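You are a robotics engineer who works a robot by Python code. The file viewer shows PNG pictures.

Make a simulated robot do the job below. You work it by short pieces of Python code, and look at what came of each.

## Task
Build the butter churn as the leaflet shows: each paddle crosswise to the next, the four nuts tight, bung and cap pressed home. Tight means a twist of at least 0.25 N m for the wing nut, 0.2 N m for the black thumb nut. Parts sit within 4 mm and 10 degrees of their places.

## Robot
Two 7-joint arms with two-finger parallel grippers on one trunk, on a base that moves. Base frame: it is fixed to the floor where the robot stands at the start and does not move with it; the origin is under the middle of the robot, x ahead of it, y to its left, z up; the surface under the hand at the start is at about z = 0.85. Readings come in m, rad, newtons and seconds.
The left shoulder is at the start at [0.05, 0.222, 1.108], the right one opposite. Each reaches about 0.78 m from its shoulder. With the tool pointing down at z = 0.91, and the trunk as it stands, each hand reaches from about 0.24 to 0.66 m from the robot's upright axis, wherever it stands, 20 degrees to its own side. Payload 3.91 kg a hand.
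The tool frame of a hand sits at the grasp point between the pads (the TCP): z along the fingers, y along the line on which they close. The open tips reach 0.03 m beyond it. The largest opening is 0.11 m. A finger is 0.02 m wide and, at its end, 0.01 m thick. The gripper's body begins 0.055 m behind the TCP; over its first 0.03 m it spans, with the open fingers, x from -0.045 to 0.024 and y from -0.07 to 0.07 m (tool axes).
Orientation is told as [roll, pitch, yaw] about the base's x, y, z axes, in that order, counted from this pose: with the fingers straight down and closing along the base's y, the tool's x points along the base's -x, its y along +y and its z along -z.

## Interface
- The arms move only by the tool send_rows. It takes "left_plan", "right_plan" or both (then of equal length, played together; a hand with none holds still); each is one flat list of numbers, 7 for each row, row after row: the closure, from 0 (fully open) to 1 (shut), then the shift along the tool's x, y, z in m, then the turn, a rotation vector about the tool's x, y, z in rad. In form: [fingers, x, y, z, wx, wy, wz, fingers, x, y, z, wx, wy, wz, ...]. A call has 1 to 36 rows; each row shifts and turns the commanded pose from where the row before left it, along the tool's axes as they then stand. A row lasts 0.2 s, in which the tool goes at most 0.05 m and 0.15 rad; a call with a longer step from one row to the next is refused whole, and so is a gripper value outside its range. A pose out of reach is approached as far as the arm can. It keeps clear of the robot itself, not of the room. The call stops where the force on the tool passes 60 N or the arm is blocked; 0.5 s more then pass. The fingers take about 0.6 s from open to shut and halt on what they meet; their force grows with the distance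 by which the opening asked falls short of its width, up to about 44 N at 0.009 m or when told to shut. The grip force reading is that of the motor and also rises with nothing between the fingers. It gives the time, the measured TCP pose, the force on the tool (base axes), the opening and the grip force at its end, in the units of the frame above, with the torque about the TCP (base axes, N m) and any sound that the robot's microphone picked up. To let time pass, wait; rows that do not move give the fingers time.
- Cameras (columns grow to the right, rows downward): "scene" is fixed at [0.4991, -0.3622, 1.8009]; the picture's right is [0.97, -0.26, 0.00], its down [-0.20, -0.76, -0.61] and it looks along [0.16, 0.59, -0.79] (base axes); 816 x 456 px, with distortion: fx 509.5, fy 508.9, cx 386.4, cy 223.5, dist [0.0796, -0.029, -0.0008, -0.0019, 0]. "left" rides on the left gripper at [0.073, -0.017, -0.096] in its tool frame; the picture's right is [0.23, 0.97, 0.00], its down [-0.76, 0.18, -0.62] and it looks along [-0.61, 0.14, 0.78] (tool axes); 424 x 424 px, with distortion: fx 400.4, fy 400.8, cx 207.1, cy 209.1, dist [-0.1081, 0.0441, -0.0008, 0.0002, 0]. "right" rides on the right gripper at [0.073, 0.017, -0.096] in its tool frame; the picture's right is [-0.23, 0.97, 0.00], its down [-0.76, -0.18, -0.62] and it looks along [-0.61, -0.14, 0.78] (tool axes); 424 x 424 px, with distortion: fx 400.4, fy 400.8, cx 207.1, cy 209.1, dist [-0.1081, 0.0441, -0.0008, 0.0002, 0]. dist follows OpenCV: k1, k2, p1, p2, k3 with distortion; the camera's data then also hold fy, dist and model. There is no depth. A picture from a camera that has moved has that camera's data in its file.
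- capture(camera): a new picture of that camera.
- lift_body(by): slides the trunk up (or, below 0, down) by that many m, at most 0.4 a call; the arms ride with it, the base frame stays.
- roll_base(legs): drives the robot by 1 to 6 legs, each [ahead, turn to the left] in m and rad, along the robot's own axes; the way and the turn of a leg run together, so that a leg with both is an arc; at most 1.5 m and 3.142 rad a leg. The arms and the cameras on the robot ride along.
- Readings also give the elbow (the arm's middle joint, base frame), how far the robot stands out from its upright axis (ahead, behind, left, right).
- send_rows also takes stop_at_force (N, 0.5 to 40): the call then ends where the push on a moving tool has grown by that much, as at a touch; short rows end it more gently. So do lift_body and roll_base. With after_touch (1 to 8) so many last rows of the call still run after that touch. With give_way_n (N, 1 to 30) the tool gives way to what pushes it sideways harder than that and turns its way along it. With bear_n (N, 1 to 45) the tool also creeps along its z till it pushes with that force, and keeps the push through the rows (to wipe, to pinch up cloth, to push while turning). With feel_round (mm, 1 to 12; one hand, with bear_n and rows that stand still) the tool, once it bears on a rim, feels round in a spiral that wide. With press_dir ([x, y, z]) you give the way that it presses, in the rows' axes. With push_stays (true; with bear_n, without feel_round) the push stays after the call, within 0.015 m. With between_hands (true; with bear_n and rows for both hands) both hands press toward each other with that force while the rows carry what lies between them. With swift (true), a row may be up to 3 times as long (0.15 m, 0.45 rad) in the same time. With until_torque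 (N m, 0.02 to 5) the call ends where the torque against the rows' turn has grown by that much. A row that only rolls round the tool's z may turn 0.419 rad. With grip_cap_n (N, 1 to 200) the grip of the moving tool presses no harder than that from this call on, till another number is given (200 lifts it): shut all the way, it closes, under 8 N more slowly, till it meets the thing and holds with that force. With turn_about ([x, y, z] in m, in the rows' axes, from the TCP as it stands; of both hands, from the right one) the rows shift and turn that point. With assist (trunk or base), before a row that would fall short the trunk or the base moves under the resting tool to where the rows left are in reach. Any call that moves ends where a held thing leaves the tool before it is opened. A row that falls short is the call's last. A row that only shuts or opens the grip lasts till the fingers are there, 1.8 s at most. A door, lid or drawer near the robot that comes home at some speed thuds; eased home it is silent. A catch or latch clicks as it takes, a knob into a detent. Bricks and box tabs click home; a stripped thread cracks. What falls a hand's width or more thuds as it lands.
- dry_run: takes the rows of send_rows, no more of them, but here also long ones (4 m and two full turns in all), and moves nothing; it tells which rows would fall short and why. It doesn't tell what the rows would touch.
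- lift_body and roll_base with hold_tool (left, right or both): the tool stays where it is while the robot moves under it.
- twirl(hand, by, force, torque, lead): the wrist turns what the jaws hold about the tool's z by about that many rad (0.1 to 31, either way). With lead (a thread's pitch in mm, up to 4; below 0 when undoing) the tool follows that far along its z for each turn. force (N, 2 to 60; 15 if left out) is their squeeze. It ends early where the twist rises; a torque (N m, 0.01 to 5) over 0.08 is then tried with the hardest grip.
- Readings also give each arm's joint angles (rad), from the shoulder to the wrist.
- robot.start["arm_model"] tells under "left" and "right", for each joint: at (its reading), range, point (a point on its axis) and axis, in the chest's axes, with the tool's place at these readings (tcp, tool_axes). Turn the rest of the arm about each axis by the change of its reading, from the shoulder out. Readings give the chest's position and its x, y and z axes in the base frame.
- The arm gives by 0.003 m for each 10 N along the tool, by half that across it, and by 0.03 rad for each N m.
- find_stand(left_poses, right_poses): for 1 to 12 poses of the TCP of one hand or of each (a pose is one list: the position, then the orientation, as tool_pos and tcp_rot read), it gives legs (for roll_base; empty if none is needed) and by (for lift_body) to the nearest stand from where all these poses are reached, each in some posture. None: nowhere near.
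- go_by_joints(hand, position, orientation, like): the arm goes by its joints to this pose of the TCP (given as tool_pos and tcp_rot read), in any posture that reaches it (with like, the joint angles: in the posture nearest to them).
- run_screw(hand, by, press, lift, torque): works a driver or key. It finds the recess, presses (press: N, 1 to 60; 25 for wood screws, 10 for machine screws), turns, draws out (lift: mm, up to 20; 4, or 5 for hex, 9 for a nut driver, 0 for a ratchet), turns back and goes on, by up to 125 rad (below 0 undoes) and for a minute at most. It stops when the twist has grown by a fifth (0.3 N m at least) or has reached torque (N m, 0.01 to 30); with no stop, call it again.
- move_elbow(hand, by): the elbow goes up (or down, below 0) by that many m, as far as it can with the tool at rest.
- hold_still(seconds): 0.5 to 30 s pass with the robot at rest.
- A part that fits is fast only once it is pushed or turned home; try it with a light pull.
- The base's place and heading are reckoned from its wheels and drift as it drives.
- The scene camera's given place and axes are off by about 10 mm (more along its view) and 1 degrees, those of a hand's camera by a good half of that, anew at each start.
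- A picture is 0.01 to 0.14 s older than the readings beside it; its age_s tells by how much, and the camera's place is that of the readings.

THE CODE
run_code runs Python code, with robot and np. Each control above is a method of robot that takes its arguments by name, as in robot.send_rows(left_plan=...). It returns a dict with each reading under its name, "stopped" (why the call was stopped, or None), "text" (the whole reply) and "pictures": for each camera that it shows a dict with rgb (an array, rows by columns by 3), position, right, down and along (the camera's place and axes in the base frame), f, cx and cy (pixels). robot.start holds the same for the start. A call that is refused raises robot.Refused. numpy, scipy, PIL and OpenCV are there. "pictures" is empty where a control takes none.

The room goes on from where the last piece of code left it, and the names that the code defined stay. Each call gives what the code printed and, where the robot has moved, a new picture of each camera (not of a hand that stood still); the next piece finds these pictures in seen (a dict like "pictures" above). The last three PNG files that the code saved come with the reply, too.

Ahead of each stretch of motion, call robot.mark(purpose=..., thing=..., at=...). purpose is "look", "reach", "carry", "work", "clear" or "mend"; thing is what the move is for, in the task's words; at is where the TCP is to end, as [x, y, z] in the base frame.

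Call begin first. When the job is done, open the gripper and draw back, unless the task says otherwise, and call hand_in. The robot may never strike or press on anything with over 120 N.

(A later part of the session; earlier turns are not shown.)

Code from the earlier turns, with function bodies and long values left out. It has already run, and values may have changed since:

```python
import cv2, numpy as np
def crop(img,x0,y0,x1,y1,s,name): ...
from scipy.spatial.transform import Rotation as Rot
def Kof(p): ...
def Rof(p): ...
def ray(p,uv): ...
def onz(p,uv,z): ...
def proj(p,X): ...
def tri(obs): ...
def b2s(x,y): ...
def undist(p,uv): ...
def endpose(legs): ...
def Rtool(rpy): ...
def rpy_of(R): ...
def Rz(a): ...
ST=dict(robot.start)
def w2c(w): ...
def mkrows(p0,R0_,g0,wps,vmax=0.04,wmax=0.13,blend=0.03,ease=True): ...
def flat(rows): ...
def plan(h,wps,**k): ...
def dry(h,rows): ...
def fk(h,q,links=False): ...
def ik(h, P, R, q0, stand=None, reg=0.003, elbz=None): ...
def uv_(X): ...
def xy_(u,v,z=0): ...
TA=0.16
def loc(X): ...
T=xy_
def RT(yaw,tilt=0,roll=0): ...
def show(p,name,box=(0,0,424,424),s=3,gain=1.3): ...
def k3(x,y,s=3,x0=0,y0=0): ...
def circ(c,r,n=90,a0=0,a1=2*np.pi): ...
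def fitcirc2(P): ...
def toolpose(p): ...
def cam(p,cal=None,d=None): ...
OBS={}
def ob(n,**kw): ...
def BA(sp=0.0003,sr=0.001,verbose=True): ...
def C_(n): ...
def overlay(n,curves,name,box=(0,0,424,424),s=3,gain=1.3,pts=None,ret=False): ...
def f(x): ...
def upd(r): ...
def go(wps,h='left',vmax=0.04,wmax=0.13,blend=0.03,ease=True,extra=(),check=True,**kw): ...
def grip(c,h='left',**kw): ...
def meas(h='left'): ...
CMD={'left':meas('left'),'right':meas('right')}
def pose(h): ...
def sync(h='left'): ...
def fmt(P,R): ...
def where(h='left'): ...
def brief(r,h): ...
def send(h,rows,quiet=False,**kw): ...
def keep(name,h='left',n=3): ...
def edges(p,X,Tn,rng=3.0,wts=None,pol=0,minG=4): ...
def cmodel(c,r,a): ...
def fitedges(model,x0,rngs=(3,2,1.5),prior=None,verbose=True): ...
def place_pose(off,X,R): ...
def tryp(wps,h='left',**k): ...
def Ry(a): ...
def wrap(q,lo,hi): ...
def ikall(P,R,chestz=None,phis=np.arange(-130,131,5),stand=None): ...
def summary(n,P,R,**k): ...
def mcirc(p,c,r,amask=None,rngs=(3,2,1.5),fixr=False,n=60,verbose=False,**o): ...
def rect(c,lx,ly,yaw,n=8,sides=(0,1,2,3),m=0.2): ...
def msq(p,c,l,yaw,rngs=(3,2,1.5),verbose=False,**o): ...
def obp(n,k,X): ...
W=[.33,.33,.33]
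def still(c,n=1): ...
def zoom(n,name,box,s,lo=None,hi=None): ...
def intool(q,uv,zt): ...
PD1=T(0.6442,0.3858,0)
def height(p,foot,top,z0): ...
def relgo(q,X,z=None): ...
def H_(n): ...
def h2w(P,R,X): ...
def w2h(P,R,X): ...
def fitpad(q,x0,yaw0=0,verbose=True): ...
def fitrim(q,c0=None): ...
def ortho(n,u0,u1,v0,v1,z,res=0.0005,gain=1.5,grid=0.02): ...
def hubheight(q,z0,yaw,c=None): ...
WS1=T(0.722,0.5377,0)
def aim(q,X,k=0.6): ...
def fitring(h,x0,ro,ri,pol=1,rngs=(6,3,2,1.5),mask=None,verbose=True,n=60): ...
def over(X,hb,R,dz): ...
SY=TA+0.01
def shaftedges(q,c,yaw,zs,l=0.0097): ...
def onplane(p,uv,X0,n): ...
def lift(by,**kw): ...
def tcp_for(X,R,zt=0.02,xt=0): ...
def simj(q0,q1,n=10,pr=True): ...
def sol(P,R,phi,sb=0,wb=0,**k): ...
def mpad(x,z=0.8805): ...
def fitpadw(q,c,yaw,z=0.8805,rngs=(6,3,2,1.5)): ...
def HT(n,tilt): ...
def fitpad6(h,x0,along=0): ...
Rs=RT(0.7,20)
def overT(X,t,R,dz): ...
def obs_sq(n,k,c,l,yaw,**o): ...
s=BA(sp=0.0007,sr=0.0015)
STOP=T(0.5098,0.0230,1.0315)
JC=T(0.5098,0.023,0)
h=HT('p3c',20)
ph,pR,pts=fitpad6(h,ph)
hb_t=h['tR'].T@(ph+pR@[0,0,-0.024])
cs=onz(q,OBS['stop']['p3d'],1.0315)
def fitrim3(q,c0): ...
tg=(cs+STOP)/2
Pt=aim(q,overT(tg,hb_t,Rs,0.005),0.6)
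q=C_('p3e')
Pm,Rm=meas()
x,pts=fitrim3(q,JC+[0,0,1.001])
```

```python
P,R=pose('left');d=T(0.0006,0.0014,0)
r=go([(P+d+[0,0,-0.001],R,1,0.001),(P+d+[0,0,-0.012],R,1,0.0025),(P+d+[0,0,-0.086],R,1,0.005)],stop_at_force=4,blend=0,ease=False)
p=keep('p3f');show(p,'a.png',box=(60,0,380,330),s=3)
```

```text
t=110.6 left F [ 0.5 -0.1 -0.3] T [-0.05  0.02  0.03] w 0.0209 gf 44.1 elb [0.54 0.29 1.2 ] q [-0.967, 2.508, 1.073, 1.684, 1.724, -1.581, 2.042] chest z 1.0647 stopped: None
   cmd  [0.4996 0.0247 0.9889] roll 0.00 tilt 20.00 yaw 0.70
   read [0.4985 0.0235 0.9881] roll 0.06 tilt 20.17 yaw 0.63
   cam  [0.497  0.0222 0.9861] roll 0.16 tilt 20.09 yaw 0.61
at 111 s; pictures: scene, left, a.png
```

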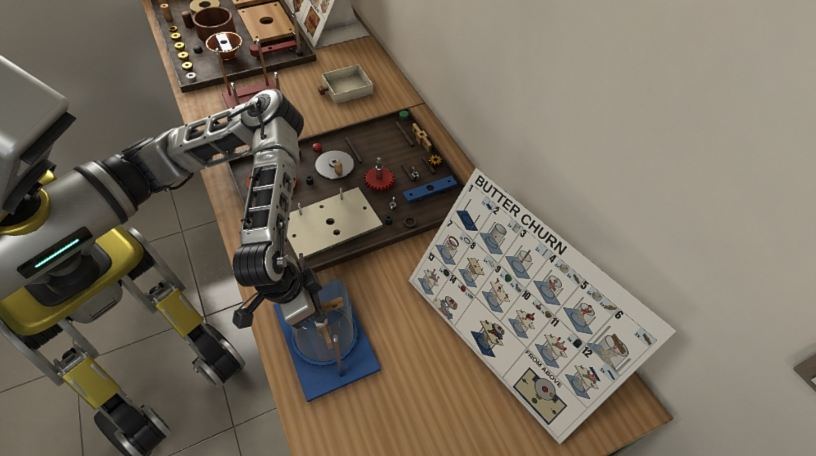

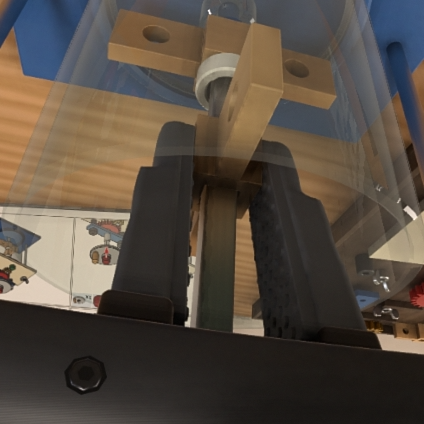

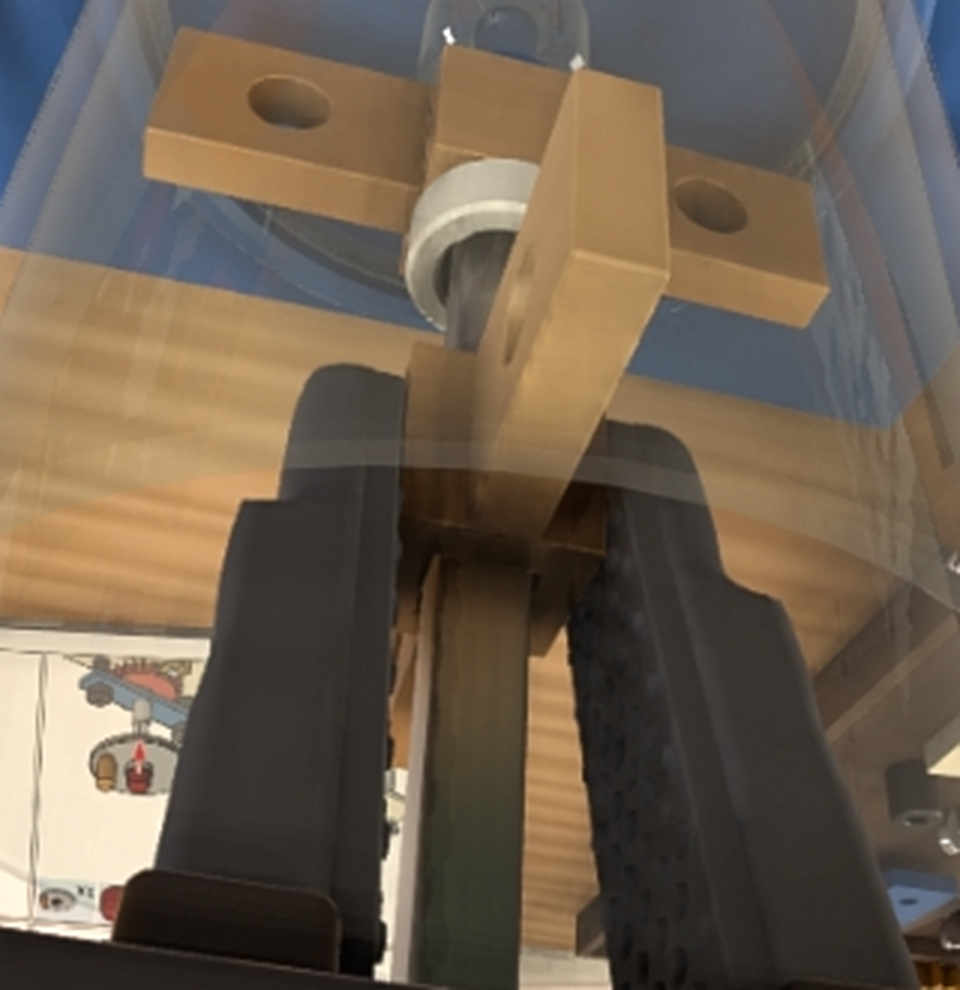

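```python
robot.mark(purpose='clear',thing='second paddle',at=list(CMD['left'][0]+[0,0,0.125]))
c0=w2c(0.036)
r=send('left',still(c0,3))
p=keep('p3g');show(p,'a.png',box=(60,0,380,330),s=3)
x,pts=hubheight(C_('p3g'),0.950,TA+0.01)
r=lift(0.125)
WS2=T(0.4715,0.343,0.862)
for yw,tl in [(-30,-15),(-60,-15),(-20,-20)]:
    R2_=RT(yw,tl);Pg=tcp_for(WS2,R2_,0.026)
    summary('grasp',Pg,R2_)
    for phi in [75,90]:
        oo=[o for o in ikall(Pg+[0,0,0.07],R2_,phis=[phi]) if o[2]==0 and o[4]>0]
        for o in oo:
            print(yw,tl,phi,o[1],o[3],o[4])
            if yw==-30 and o[3][0]>0.5: simj(ST['left_joint angles'],o[3],6)
```

```text
t=111.6 left F [-0.6 -0.1 -0.8] T [ 0.01 -0.    0.01] w 0.0361 gf 0.0 elb [0.54 0.29 1.2 ] q [-0.967, 2.508, 1.073, 1.682, 1.724, -1.581, 2.042] chest z 1.0647 stopped: None
   fit n=136 med|e|=0.14
hub [0.51   0.0224 0.9497] 0.28462804718261575
t=114.0 left F [ 0.3 -0.1 -0.1] T [ 0.01 -0.02  0.  ] w 0.0361 gf 0.0 elb [0.54 0.29 1.32] q [-0.972, 2.503, 1.084, 1.684, 1.717, -1.59, 2.04] chest z 1.19 stopped: None
   cmd  [0.4996 0.0247 1.1139] roll 0.00 tilt 20.00 yaw 0.70
   read [0.4985 0.0237 1.1126] roll 0.17 tilt 20.00 yaw 0.69
   cam  [0.498  0.0238 1.1114] roll 0.11 tilt 20.04 yaw 0.64
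grasp    | flip phi 5..90 best 20 m=0.18 q=[-0.6, 2.3, -0.5, 2.3, 1.9, -0.4, 1.0] ez=1.35 | norm phi -75..115 best -60 m=0.18 q=[1.8, -0.2, 2.3, 2.3, -1.6, -1.0, -1.4] ez=1.24
-30 -15 75 1 [ 1.0407  1.8841 -1.3545  2.4236  1.6984 -1.3717  1.1062] 0.08962948974315976
   [0.4991 0.0236 1.1129] roll 0.18 tilt 20.12 yaw 0.53 elb [0.54 0.29 1.32] cam [0.398 0.005 1.177]
   [0.5819 0.1019 1.1352] roll 6.50 tilt 28.86 yaw -0.37 elb [0.54 0.36 1.36] cam [0.473 0.074 1.181]
   [0.6334 0.197  1.1359] roll 12.71 tilt 28.93 yaw -0.40 elb [0.53 0.43 1.38] cam [0.526 0.159 1.179]
   [0.6432 0.2828 1.1044] roll 16.07 tilt 21.52 yaw -1.00 elb [0.52 0.5  1.36] cam [0.543 0.241 1.158]
   [0.6135 0.3355 1.0497] roll 15.39 tilt 9.25 yaw -4.65 elb [0.52 0.55 1.33] cam [0.524 0.3   1.124]
   [0.5538 0.3495 0.9939] roll 10.07 tilt -4.27 yaw -13.86 elb [0.52 0.58 1.28] cam [0.482 0.332 1.09 ]
   [0.4773 0.3399 0.9571] roll 0.00 tilt -15.00 yaw -29.99 elb [0.53 0.59 1.23] cam [0.429 0.347 1.068]
-30 -15 90 1 [ 1.808   1.9095 -1.9836  2.4236  1.6134 -1.6191  1.1273] 0.08962948974315976
   [0.4991 0.0236 1.1129] roll 0.18 tilt 20.12 yaw 0.53 elb [0.54 0.29 1.32] cam [0.398 0.005 1.177]
   [0.6066 0.1259 1.1671] roll 6.21 tilt 34.09 yaw 4.45 elb [0.53 0.38 1.38] cam [0.497 0.089 1.203]
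   [0.6641 0.257  1.1817] roll 11.75 tilt 35.11 yaw 10.15 elb [0.51 0.48 1.39] cam [0.561 0.201 1.213]
   [0.6638 0.3618 1.1352] roll 15.09 tilt 25.05 yaw 12.54 elb [0.5  0.56 1.35] cam [0.572 0.298 1.184]
   [0.6199 0.3997 1.0555] roll 14.78 tilt 9.00 yaw 7.52 elb [0.49 0.61 1.29] cam [0.54  0.347 1.131]
   [0.5517 0.3785 0.9886] roll 9.31 tilt -6.32 yaw -6.96 elb [0.5  0.62 1.22] cam [0.486 0.353 1.087]
   [0.4773 0.3398 0.957 ] roll 0.01 tilt -15.00 yaw -29.99 elb [0.52 0.6  1.16] cam [0.429 0.347 1.068]
grasp    | flip phi 10..80 best 20 m=0.15 q=[-0.7, 2.4, -0.3, 2.4, 1.7, -0.5, 0.8] ez=1.34 | norm phi -60..110 best -50 m=0.15 q=[1.9, -0.2, 2.4, 2.4, -1.6, -0.7, -1.8] ez=1.28
-60 -15 75 1 [ 0.8141  1.8013 -1.1249  2.4578  1.6239 -1.451   0.7443] 0.05546628400193221
-60 -15 90 1 [ 1.904   1.812  -2.0924  2.4578  1.5453 -1.7007  0.7477] 0.05546628400193221
grasp    | flip phi 10..90 best 20 m=0.25 q=[-0.6, 2.3, -0.5, 2.3, 2.3, -0.5, 0.8] ez=1.34 | norm phi -90..115 best -60 m=0.25 q=[1.8, -0.1, 2.3, 2.3, -1.7, -1.1, -1.2] ez=1.24
-20 -20 75 1 [ 1.0897  1.8853 -1.4133  2.3507  1.7974 -1.3761  1.1757] 0.16259513454104857
-20 -20 90 1 [ 1.8277  1.9204 -2.0051  2.3507  1.701  -1.617   1.2192] 0.16259513454104857
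at 114 s; pictures: scene, right, left, a.png
```

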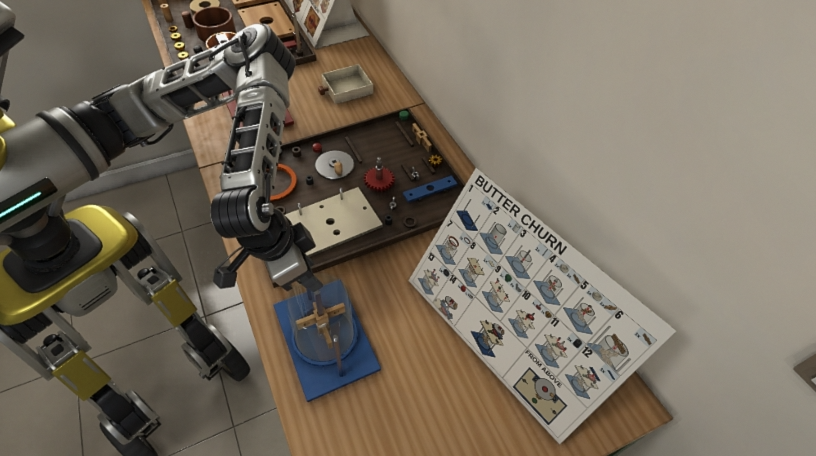

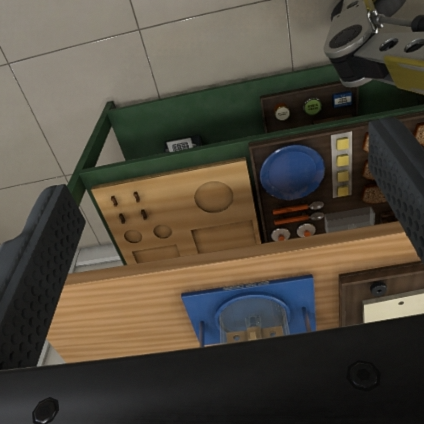

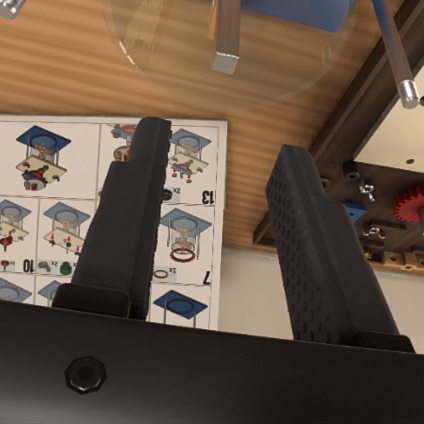

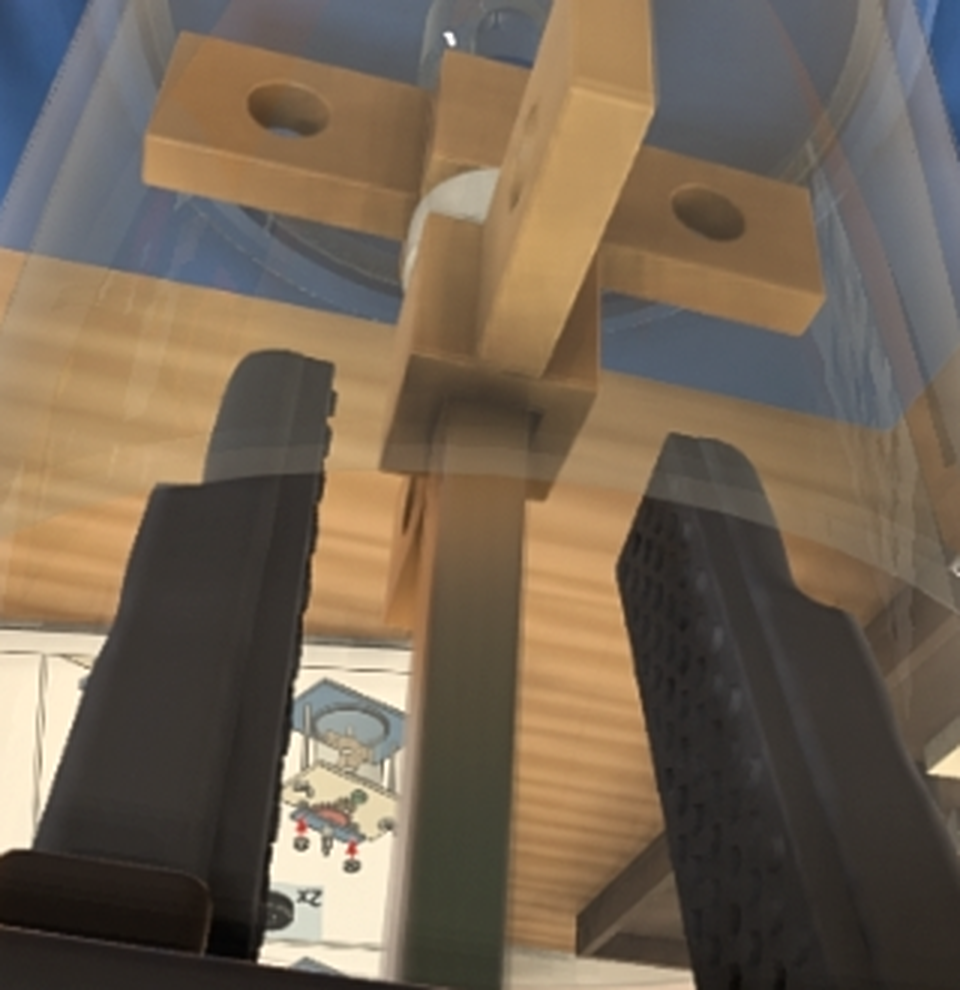

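```python
def goj(P,R,like,h='left'):
    r=upd(robot.go_by_joints(hand=h,position=[float(a) for a in P],orientation=[float(a) for a in rpy_of(R)],like=[float(a) for a in like]))
    CMD[h]=(np.array(P,float),R);brief(r,h);where(h);return r
R2_=RT(-8,-17);Pg=tcp_for(WS2,R2_,0.029,-0.002);Pp=Pg+T(0.015,0,0.075)
o=sol(Pp,R2_,84,sb=1);print(o[3],o[4]);simj(ST['left_joint angles'],o[3],8);summary('grasp',Pg,R2_)
robot.mark(purpose='reach',thing='second white spacer',at=list(Pg))
r=goj(Pp,R2_,o[3])
p=keep('w2a');show(p,'a.png')
```

```text
[ 1.503   1.9624 -1.7013  2.3537  1.7441 -1.4791  1.3393] 0.15953015513212776
   [0.4991 0.0236 1.1129] roll 0.18 tilt 20.12 yaw 0.53 elb [0.54 0.29 1.32] cam [0.398 0.005 1.177]
   [0.5732 0.0862 1.1472] roll 3.38 tilt 29.77 yaw 3.77 elb [0.53 0.35 1.37] cam [0.465 0.056 1.193]
   [0.6293 0.1674 1.1701] roll 6.31 tilt 33.74 yaw 8.69 elb [0.52 0.41 1.39] cam [0.523 0.123 1.207]
   [0.6592 0.2533 1.1686] roll 8.55 tilt 32.03 yaw 13.63 elb [0.51 0.48 1.39] cam [0.56  0.196 1.208]
   [0.6619 0.3256 1.1396] roll 10.09 tilt 25.43 yaw 16.76 elb [0.5  0.54 1.37] cam [0.572 0.263 1.19 ]
   [0.6409 0.3697 1.0908] roll 10.63 tilt 15.36 yaw 16.77 elb [0.5  0.58 1.33] cam [0.561 0.309 1.159]
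   [0.6017 0.3813 1.0371] roll 9.48 tilt 3.62 yaw 12.90 elb [0.5  0.61 1.28] cam [0.533 0.331 1.123]
   [0.5504 0.3675 0.9927] roll 6.00 tilt -7.81 yaw 4.67 elb [0.5  0.62 1.24] cam [0.493 0.335 1.095]
   [0.4929 0.3423 0.9652] roll 0.00 tilt -17.00 yaw -7.99 elb [0.51 0.62 1.19] cam [0.449 0.33  1.078]
grasp    | flip phi 10..105 best 15 m=0.19 q=[-0.5, 2.3, -0.6, 2.3, 2.4, -0.3, 0.9] ez=1.35 | norm phi -95..120 best -65 m=0.19 q=[1.7, -0.2, 2.2, 2.3, -1.6, -1.2, -1.1] ez=1.23
t=119.3 left F [ 0.2  0.6 -0.7] T [ 0.03 -0.   -0.02] w 0.0361 gf 0.0 elb [0.51 0.61 1.21] q [1.4, 1.958, -1.627, 2.353, 1.759, -1.436, 1.326] chest z 1.1913 stopped: None
   cmd  [0.493  0.3421 0.9653] roll -0.00 tilt -17.00 yaw -8.00
   read [0.4921 0.3412 0.9656] roll -0.11 tilt -16.96 yaw -8.25
   cam  [0.4915 0.3418 0.9649] roll -0.19 tilt -16.91 yaw -8.27
at 119 s; pictures: scene, left, a.png
```

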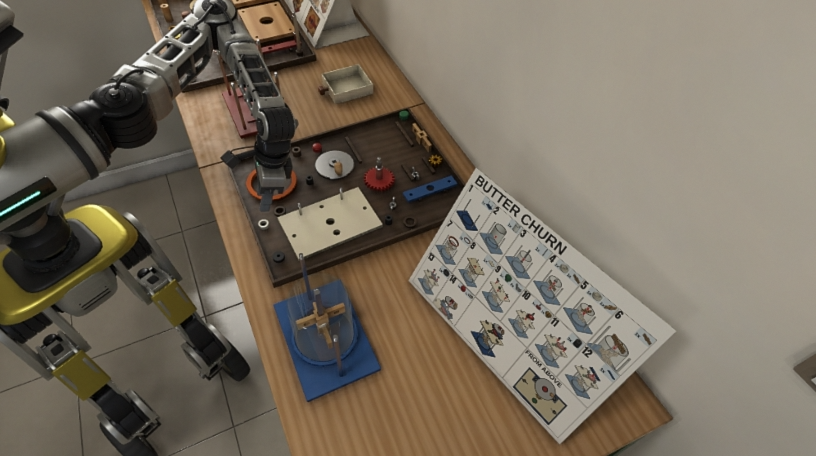

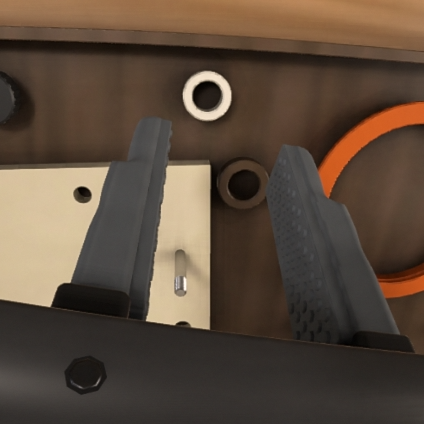

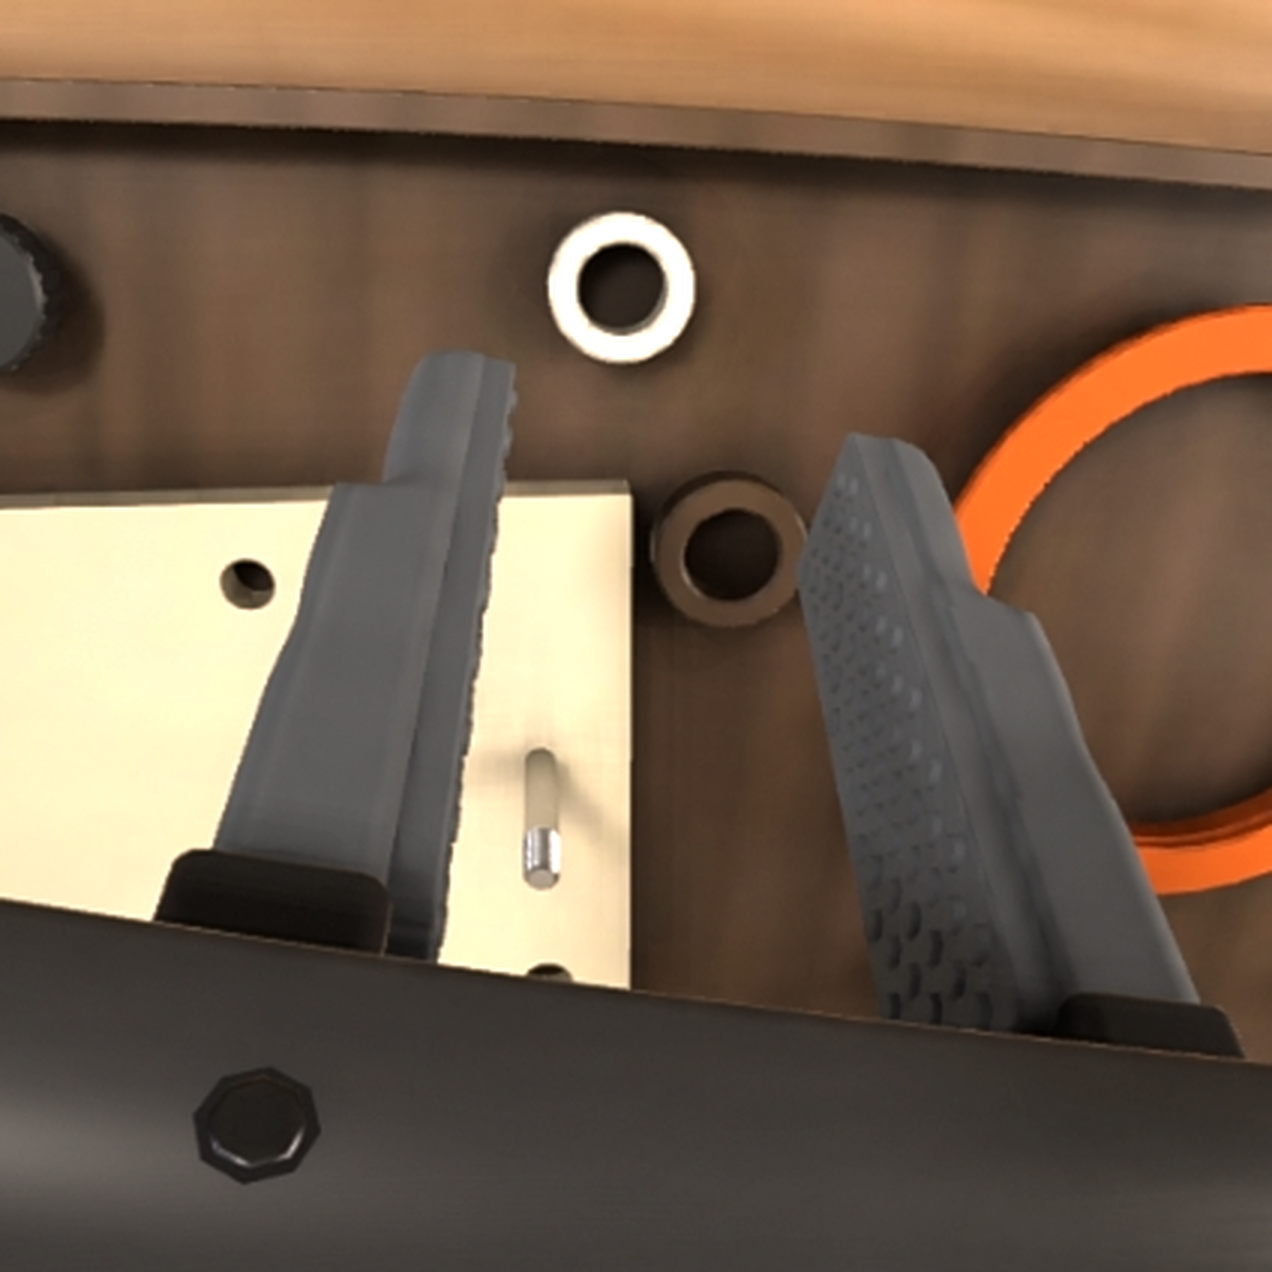

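```python
q=C_('w2a')
c,r_,pts=mcirc(q,onz(q,k3(622,287),0.8665),0.0075,rngs=(4,2,1.5),wts=W,pol=1);print(uv_(c),r_)
Pg=tcp_for([c[0],c[1],0.8615],R2_,0.030,0)+T(-0.001,0,0)
Pt=aim(q,Pg,0.6);Pt[2]=Pg[2];print(uv_(Pt))
r=go([(Pt+T(0.003,0,0.022),R2_,c0,0.018),(Pt,R2_,c0,0.006)],extra=still(c0,1))
p=keep('w2b');h=HT('w2b',-17);q=C_('w2b')
x,pts=fitring(h,h['tR']@q['tR'].T@(c-q['tP']),0.012,0.0075);print('in hand',x,'tool',h['tR'].T@x)
show(p,'a.png',box=(130,70,320,250),s=5)
```

```text
[0.47   0.3417 0.8665] 0.00749470956209317
[0.4786 0.3407 0.8902]
t=121.1 left F [ 2.4  5.5 27.7] T [-0.45 -0.01  0.03] w 0.0357 gf 0.0 elb [0.53 0.6  1.2 ] q [1.326, 1.869, -1.855, 2.323, 1.569, -1.176, 1.358] chest z 1.1919 stopped: None
   cmd  [0.4786 0.3407 0.8902] roll -0.00 tilt -17.00 yaw -8.00
   read [0.4802 0.3413 0.8972] roll -0.97 tilt -16.56 yaw -8.42
   cam  [0.4778 0.3411 0.898 ] roll -0.89 tilt -16.41 yaw -8.51
   fit n=25 med|e|=0.35
in hand [-0.0129  0.003  -0.0401] tool [0.0006 0.003  0.0421]
at 121 s; pictures: scene, left, a.png
```

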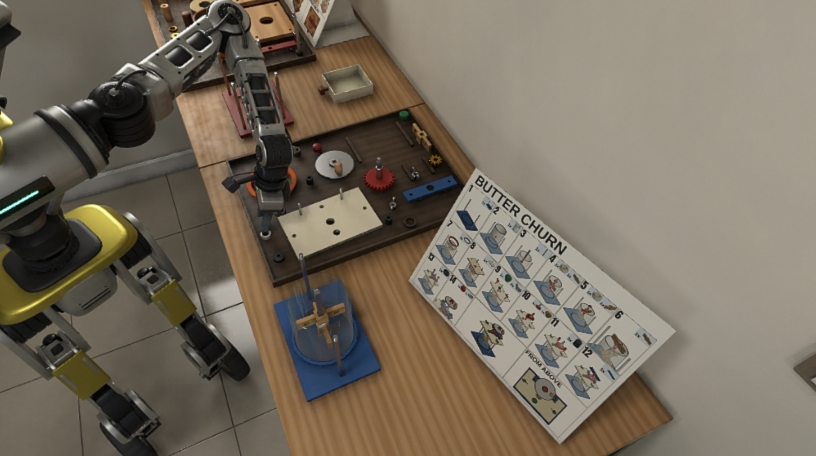

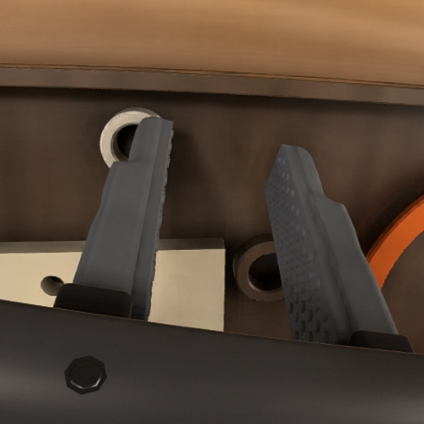

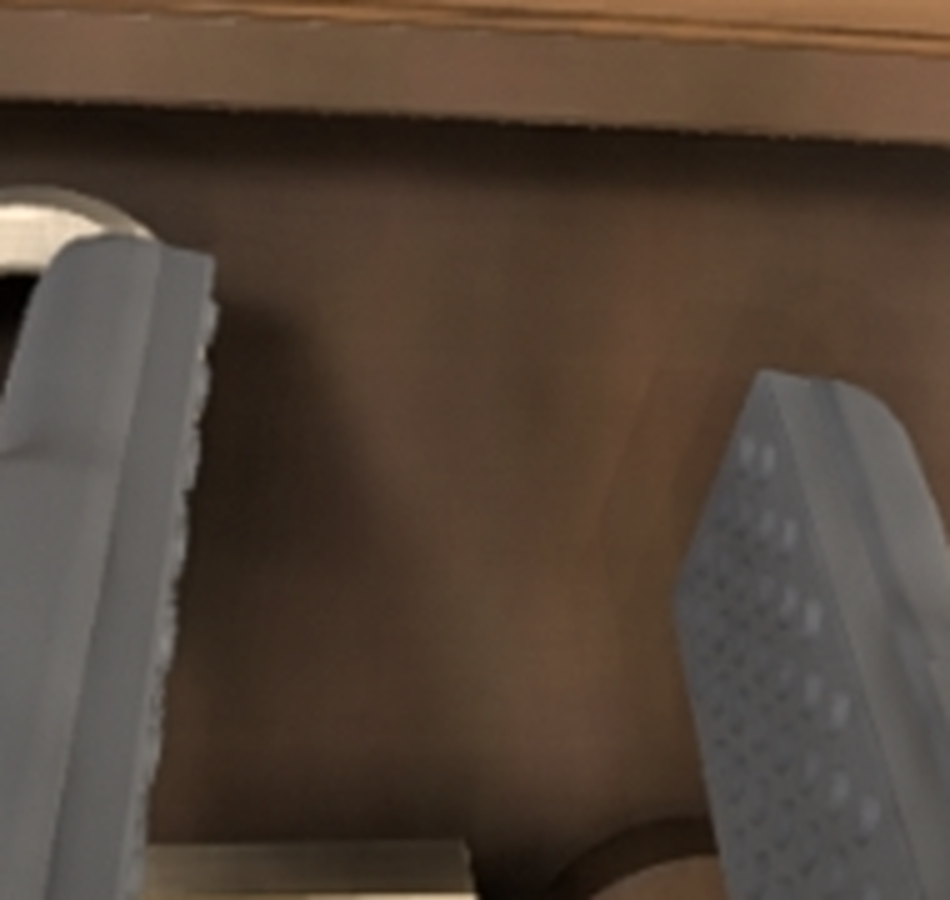

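```python
robot.mark(purpose='mend',thing='second white spacer',at=list(Pg+T(0,-0.028,0.0)))
P,R=pose('left')
r=go([(P+T(0.002,0,0.02),R2_,c0,0.008),(P+T(0.005,-0.027,0.04),R2_,c0,0.012)],extra=still(c0,1))
p=keep('w2c');q=C_('w2c');show(p,'a.png')
```

```text
t=122.9 left F [0.5 1.8 0.4] T [-0.01 -0.02 -0.03] w 0.036 gf 0.0 elb [0.54 0.58 1.2 ] q [1.37, 1.812, -1.73, 2.318, 1.667, -1.309, 1.422] chest z 1.192 stopped: None
   cmd  [0.4836 0.3137 0.9302] roll -0.00 tilt -17.00 yaw -8.00
   read [0.4842 0.3143 0.9296] roll -0.06 tilt -17.02 yaw -8.25
   cam  [0.4834 0.3142 0.9306] roll -0.13 tilt -16.91 yaw -8.14
at 123 s; pictures: scene, left, a.png
```

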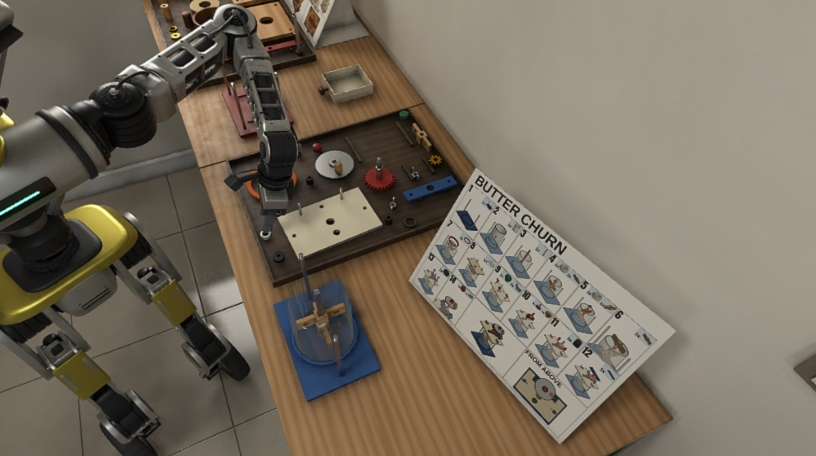

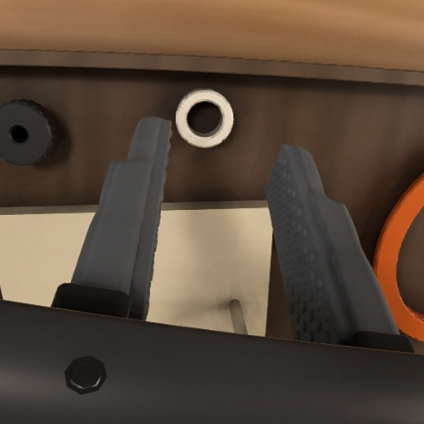

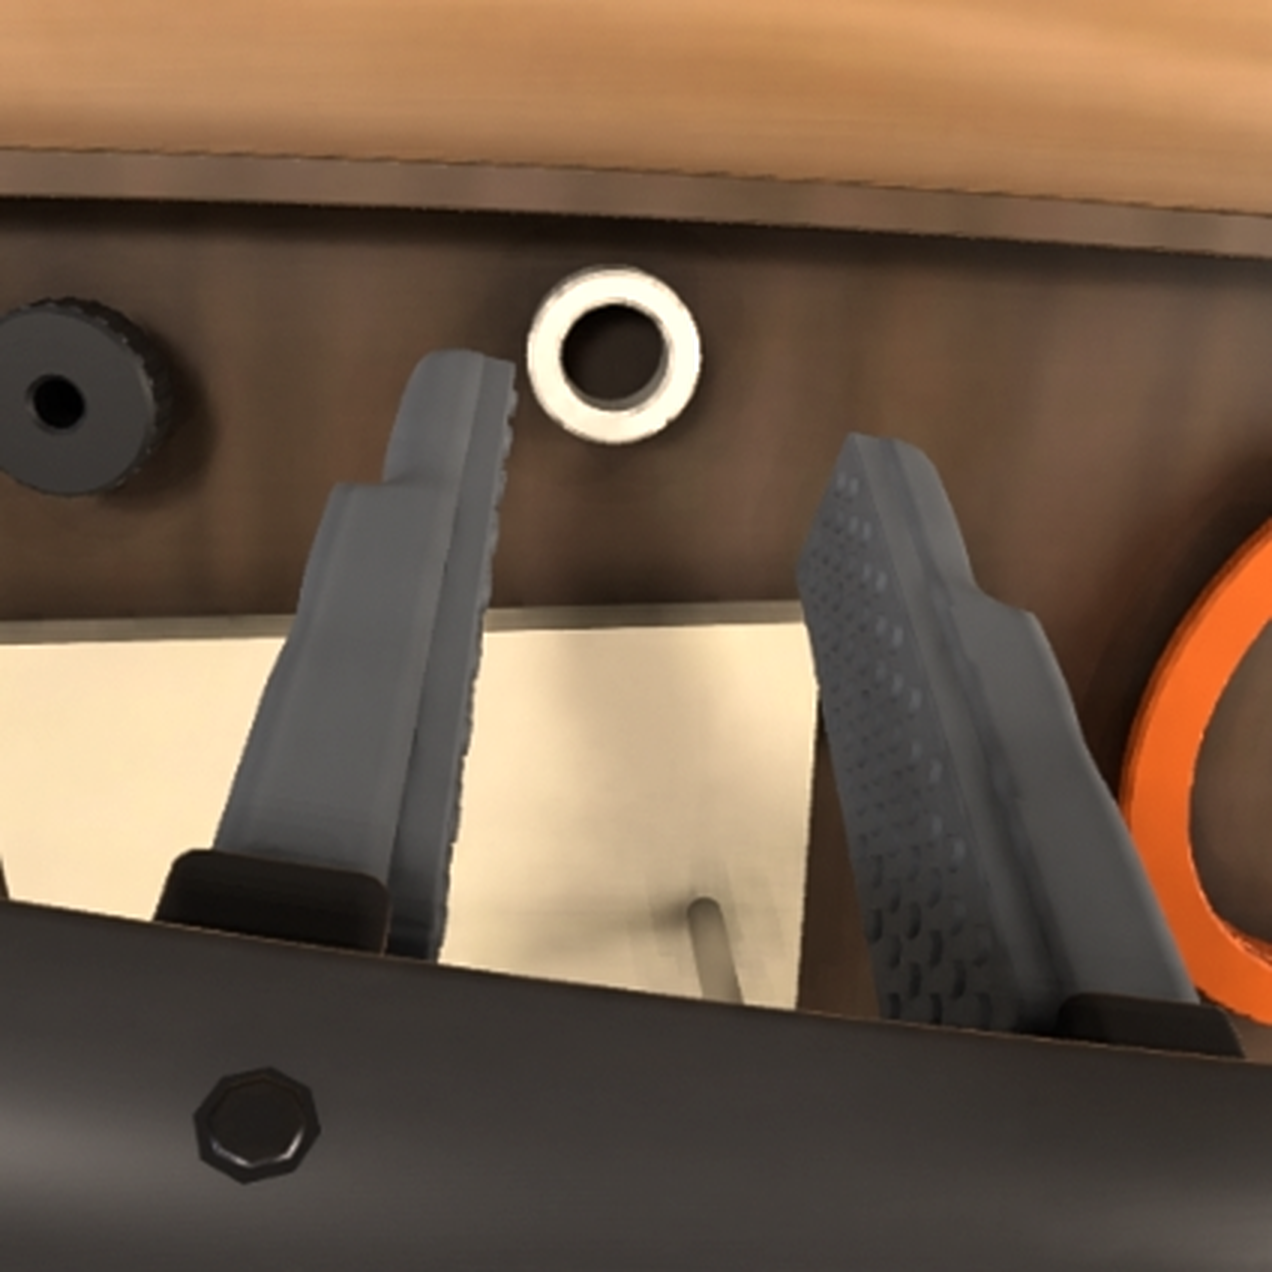

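```python
c,r_,pts=mcirc(q,onz(q,k3(614,355),0.8665),0.0075,rngs=(4,2,1.5),wts=W,pol=1);print(uv_(c),r_)
rimE=onz(q,[k3(400,206),k3(900,236)],0.872);print([uv_(a) for a in rimE])
R2_=RT(-2,-17)
Pg=tcp_for([c[0],c[1],0.8617],R2_,0.030,0)
back=[uv_(Pg+R2_@[0.01,y,0.03]) for y in(-0.028,0.028)];print(back)
if min(b[0] for b in back)>uv_(rimE[0])[0]+0.0005:
    Pt=aim(q,Pg,0.6);Pt[2]=Pg[2];print(uv_(Pt))
    r=go([(Pt+T(0.004,0,0.018),R2_,c0,0.005),(Pt,R2_,c0,0.004)],extra=still(c0,1),stop_at_force=4)
    p=keep('w2d');h=HT('w2d',-17);q=C_('w2d')
    x,pts=fitring(h,h['tR']@q['tR'].T@(c-q['tP']),0.012,0.0075);print('in hand',x,'tool',h['tR'].T@x)
    show(p,'a.png',box=(130,70,320,250),s=5)
```

```text
[0.4678 0.3113 0.8665] 0.007508829333610733
[array([0.4492, 0.282 , 0.872 ]), array([0.4482, 0.3478, 0.872 ])]
[array([0.4573, 0.2837, 0.8646]), array([0.4593, 0.3396, 0.8646])]
[0.4767 0.3107 0.8904]
t=125.6 left F [ 0.1 -0.7 -0.3] T [-0.01 -0.01  0.03] w 0.036 gf 0.1 elb [0.55 0.57 1.2 ] q [1.29, 1.756, -1.82, 2.285, 1.574, -1.136, 1.534] chest z 1.192 stopped: None
   cmd  [0.4767 0.3107 0.8904] roll -0.00 tilt -17.00 yaw -2.00
   read [0.4779 0.3115 0.8895] roll -0.06 tilt -17.19 yaw -2.12
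   cam  [0.4761 0.3106 0.8903] roll -0.07 tilt -17.12 yaw -2.16
   fit n=119 med|e|=0.12
in hand [-0.0085  0.0002 -0.0244] tool [0.001  0.0002 0.0258]
at 126 s; pictures: scene, left, a.png
```

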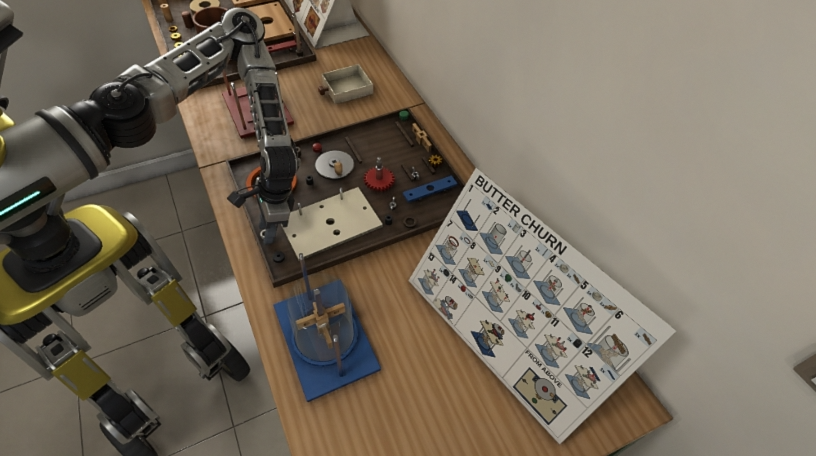

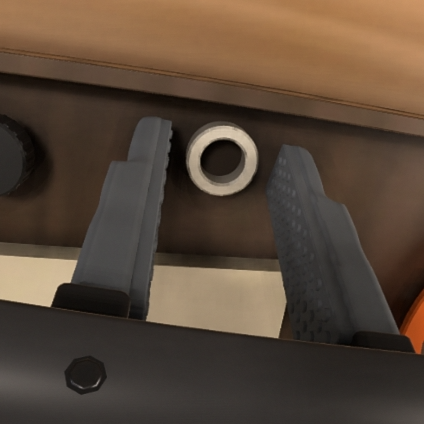

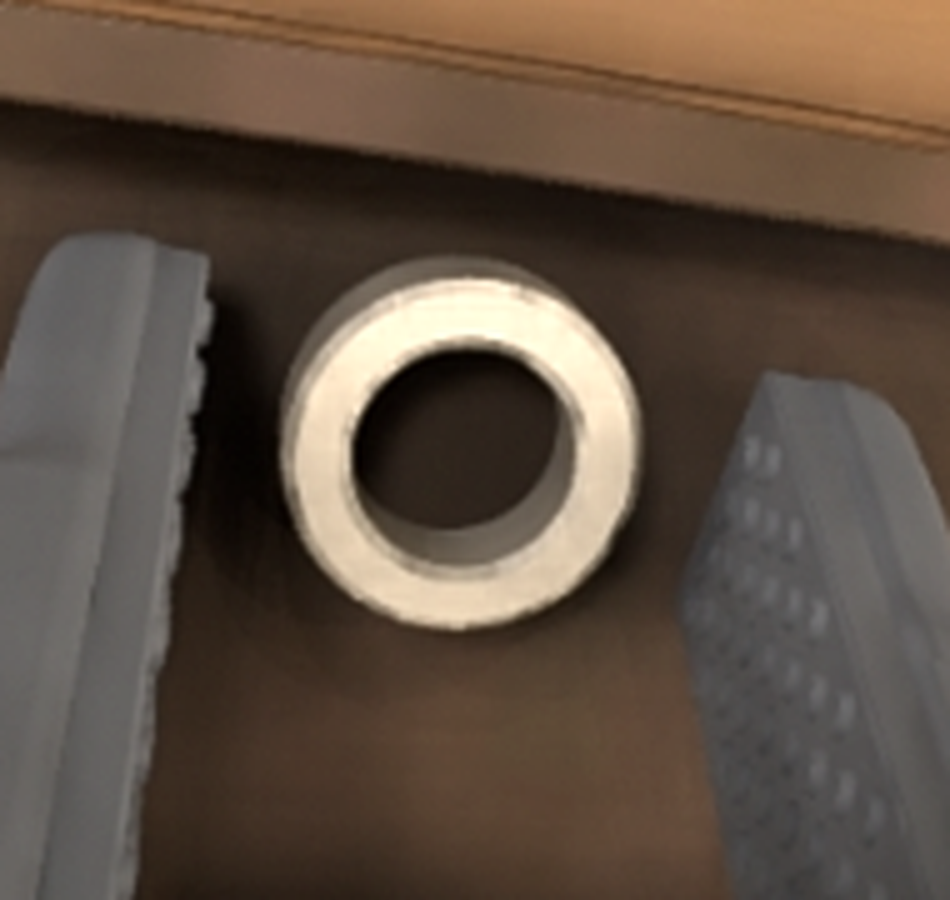

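```python
P,R=pose('left');dz=R.T@[0,0,-0.0015]
r=send('left',[[c0,*dz,0,0,0],[1,0,0,0,0,0,0]])
p=keep('w2e');h=HT('w2e',-17)
def fitring6(h,x0,ro,ri,hgt=None,pol=1,n=60):
    a=np.linspace(0,2*np.pi,n,endpoint=False);ao=a[np.abs(np.sin(a))<0.8];ab=a[np.cos(a)<-0.6]
    def m(x):
        Rm=Rot.from_rotvec([x[3]*30,x[4]*30,0]).as_matrix();L=[]
        items=[(cmodel([0,0,0],ri,a),dict(wts=W,pol=pol,minG=1.5)),(cmodel([0,0,0],ro,ao),dict(wts=W,pol=-pol,minG=1.5))]
        if hgt: items.append((cmodel([0,0,-hgt],ro,ab),dict(minG=1.5)))
        for (X,Tn),op in items: L.append((h,X@Rm.T+x[:3],Tn@Rm.T,op))
        return L
    x,pts=fitedges(m,[*x0,0,0],rngs=(5,3,2,1.5),prior=lambda y:y[3:]*30/0.05)
    print('in hand',x[:3],np.degrees(x[3:]*30));return x[:3],Rot.from_rotvec([x[3]*30,x[4]*30,0]).as_matrix(),pts
wh,wR,pts=fitring6(h,[x[0],0,x[2]+0.0015],0.012,0.0075,0.01)
overlay(h,[circ(wh,0.012)],'a.png',box=(130,70,320,250),s=5,pts=pts,gain=1)
wb_t=h['tR'].T@(wh+[0,0,-0.01])
P,R=pose('left');Rs=RT(-60,-17)
wps=[(P+T(0.015,0,0.05),R,1,0.02),(T(0.55,0.24,1.04),RT(-25,-17),1),(T(0.56,0.10,1.115),RT(-50,-17),1),(overT(STOP,wb_t,Rs,0.035),Rs,1,0.02)]
tryp(wps+[(overT(STOP,wb_t,Rs,0.004),Rs,1),(overT(STOP,wb_t,Rs,-0.07),Rs,1)])
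summary('asm',overT(STOP,wb_t,Rs,0.004),Rs);summary('asm',overT(STOP,wb_t,Rs,-0.07),Rs)
```

```text
t=126.2 left F [0.8 0.9 2.5] T [ 0.01 -0.03 -0.03] w 0.0226 gf 44.3 elb [0.55 0.57 1.2 ] q [1.286, 1.751, -1.822, 2.286, 1.569, -1.131, 1.543] chest z 1.192 stopped: None
   fit n=111 med|e|=0.14
in hand [-0.0071  0.0001 -0.0232] [ 0.7391 -1.0913]
19 every row is in reach
asm      | flip none | norm phi -45..95 best 60 m=0.36 q=[2.0, 0.6, -2.2, 1.2, 2.2, -1.6, 0.5] ez=1.30
asm      | flip none | norm phi -45..110 best 65 m=0.46 q=[1.8, 0.6, -2.1, 1.2, 2.1, -1.5, 0.6] ez=1.25
at 126 s; pictures: scene, left, a.png
```

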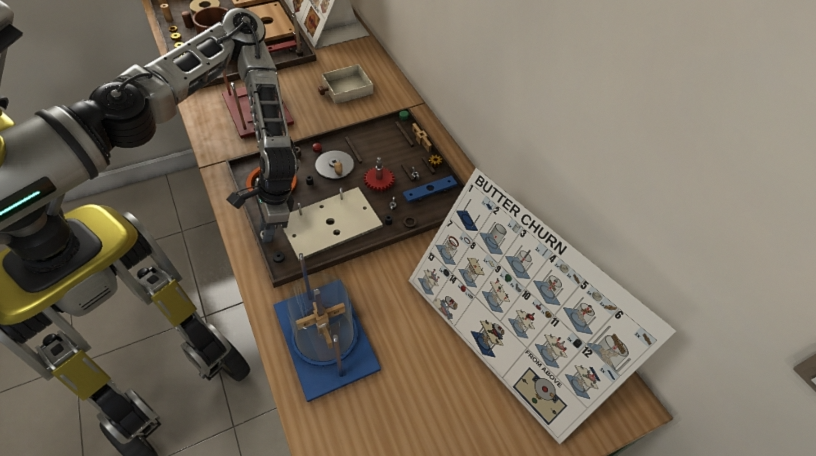

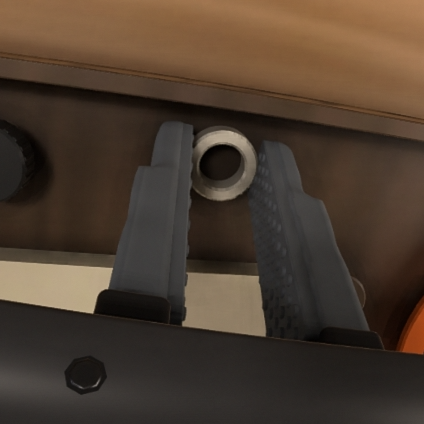

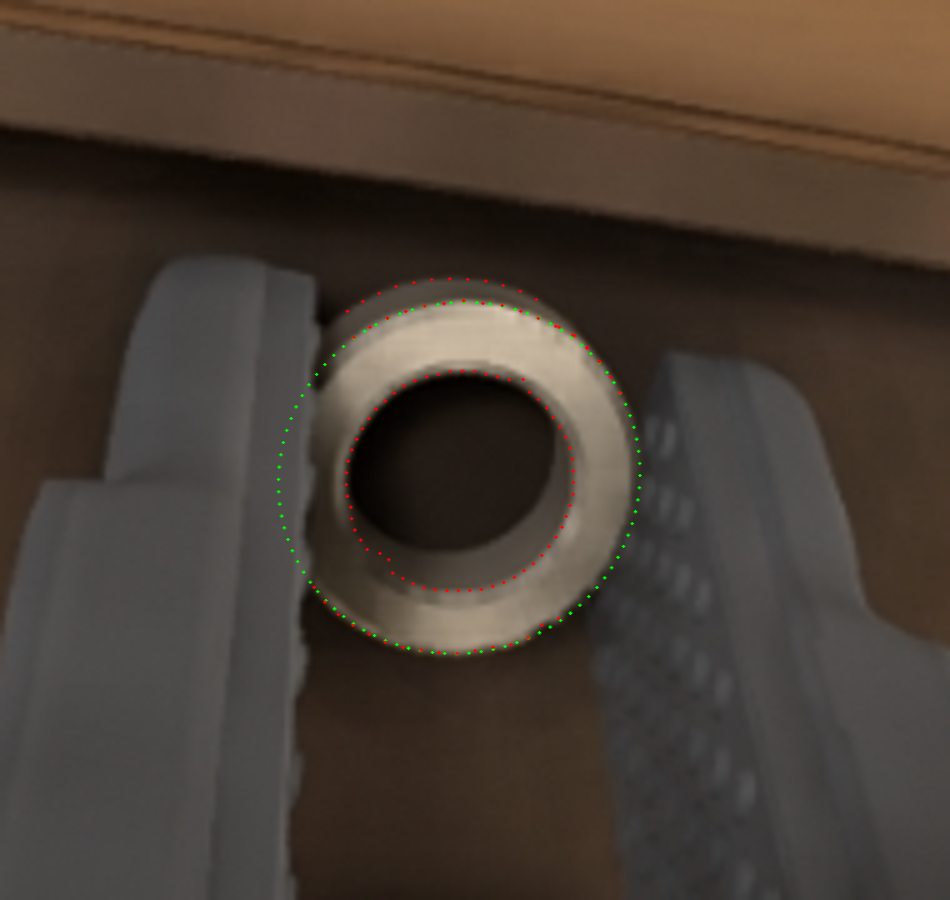

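```python
robot.mark(purpose='carry',thing='second white spacer',at=list(overT(STOP,wb_t,RT(-15,-17),-0.073)))
Rs=RT(-15,-17)
wps=[(P+T(0.015,0,0.05),R,1,0.02),(T(0.55,0.24,1.04),RT(-8,-17),1),(T(0.56,0.10,1.115),RT(-15,-17),1),(overT(STOP,wb_t,Rs,0.02),Rs,1,0.015)]
r=go(wps,extra=still(1,1))
p=keep('w2f');q=C_('w2f')
def fitrim3(q,c0,amask=None):
    a=np.linspace(0,2*np.pi,180,endpoint=False);uv=proj(q,cmodel(c0,0.0578,a)[0])
    k=(uv[:,1]>4)&(uv[:,1]<290)&~((uv[:,1]>110)&(uv[:,0]>160-0.35*(uv[:,1]-110))&(uv[:,0]<305+0.35*(uv[:,1]-130)))
    if amask is not None: k&=amask(uv)
    x,pts=fitedges(lambda x:[(q,*cmodel(x,0.0578,a[k]),dict(minG=0.8))],c0,rngs=(5,3,2,1.5));return x,pts
x,pts=fitrim3(q,JC+[0,0,1.001]);print('rim',uv_(x))
h=HT('w2f',-17);fitring6(h,wh,0.012,0.0075,0.01)
S=x+T(0.0002,0.0005,0.0307)
print('shaft-hole',uv_(S-q['tP']-q['tR']@wb_t))
overlay('w2f',[rect(S,0.0097,0.0097,SY,m=0)[0]],'a.png',pts=pts)
```

```text
t=130.3 left F [ 0.2 -0.2 -0.3] T [-0.04  0.03 -0.01] w 0.0226 gf 44.0 elb [0.57 0.29 1.21] q [1.648, 0.777, -1.436, 1.307, 1.878, -1.812, 1.454] chest z 1.1894 stopped: None
   cmd  [0.5166 0.021  1.0847] roll 0.00 tilt -17.00 yaw -15.00
   read [0.5172 0.0218 1.0846] roll 0.00 tilt -17.25 yaw -15.01
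   cam  [0.5157 0.0223 1.0837] roll -0.05 tilt -17.10 yaw -15.09
   fit n=100 med|e|=0.20
rim [0.5086 0.023  1.0007]
   fit n=87 med|e|=0.19
in hand [-0.008  -0.0005 -0.0206] [ 3.1449 -4.7614]
shaft-hole [ 0.     -0.0008 -0.0191]
at 130 s; pictures: scene, left, a.png
```

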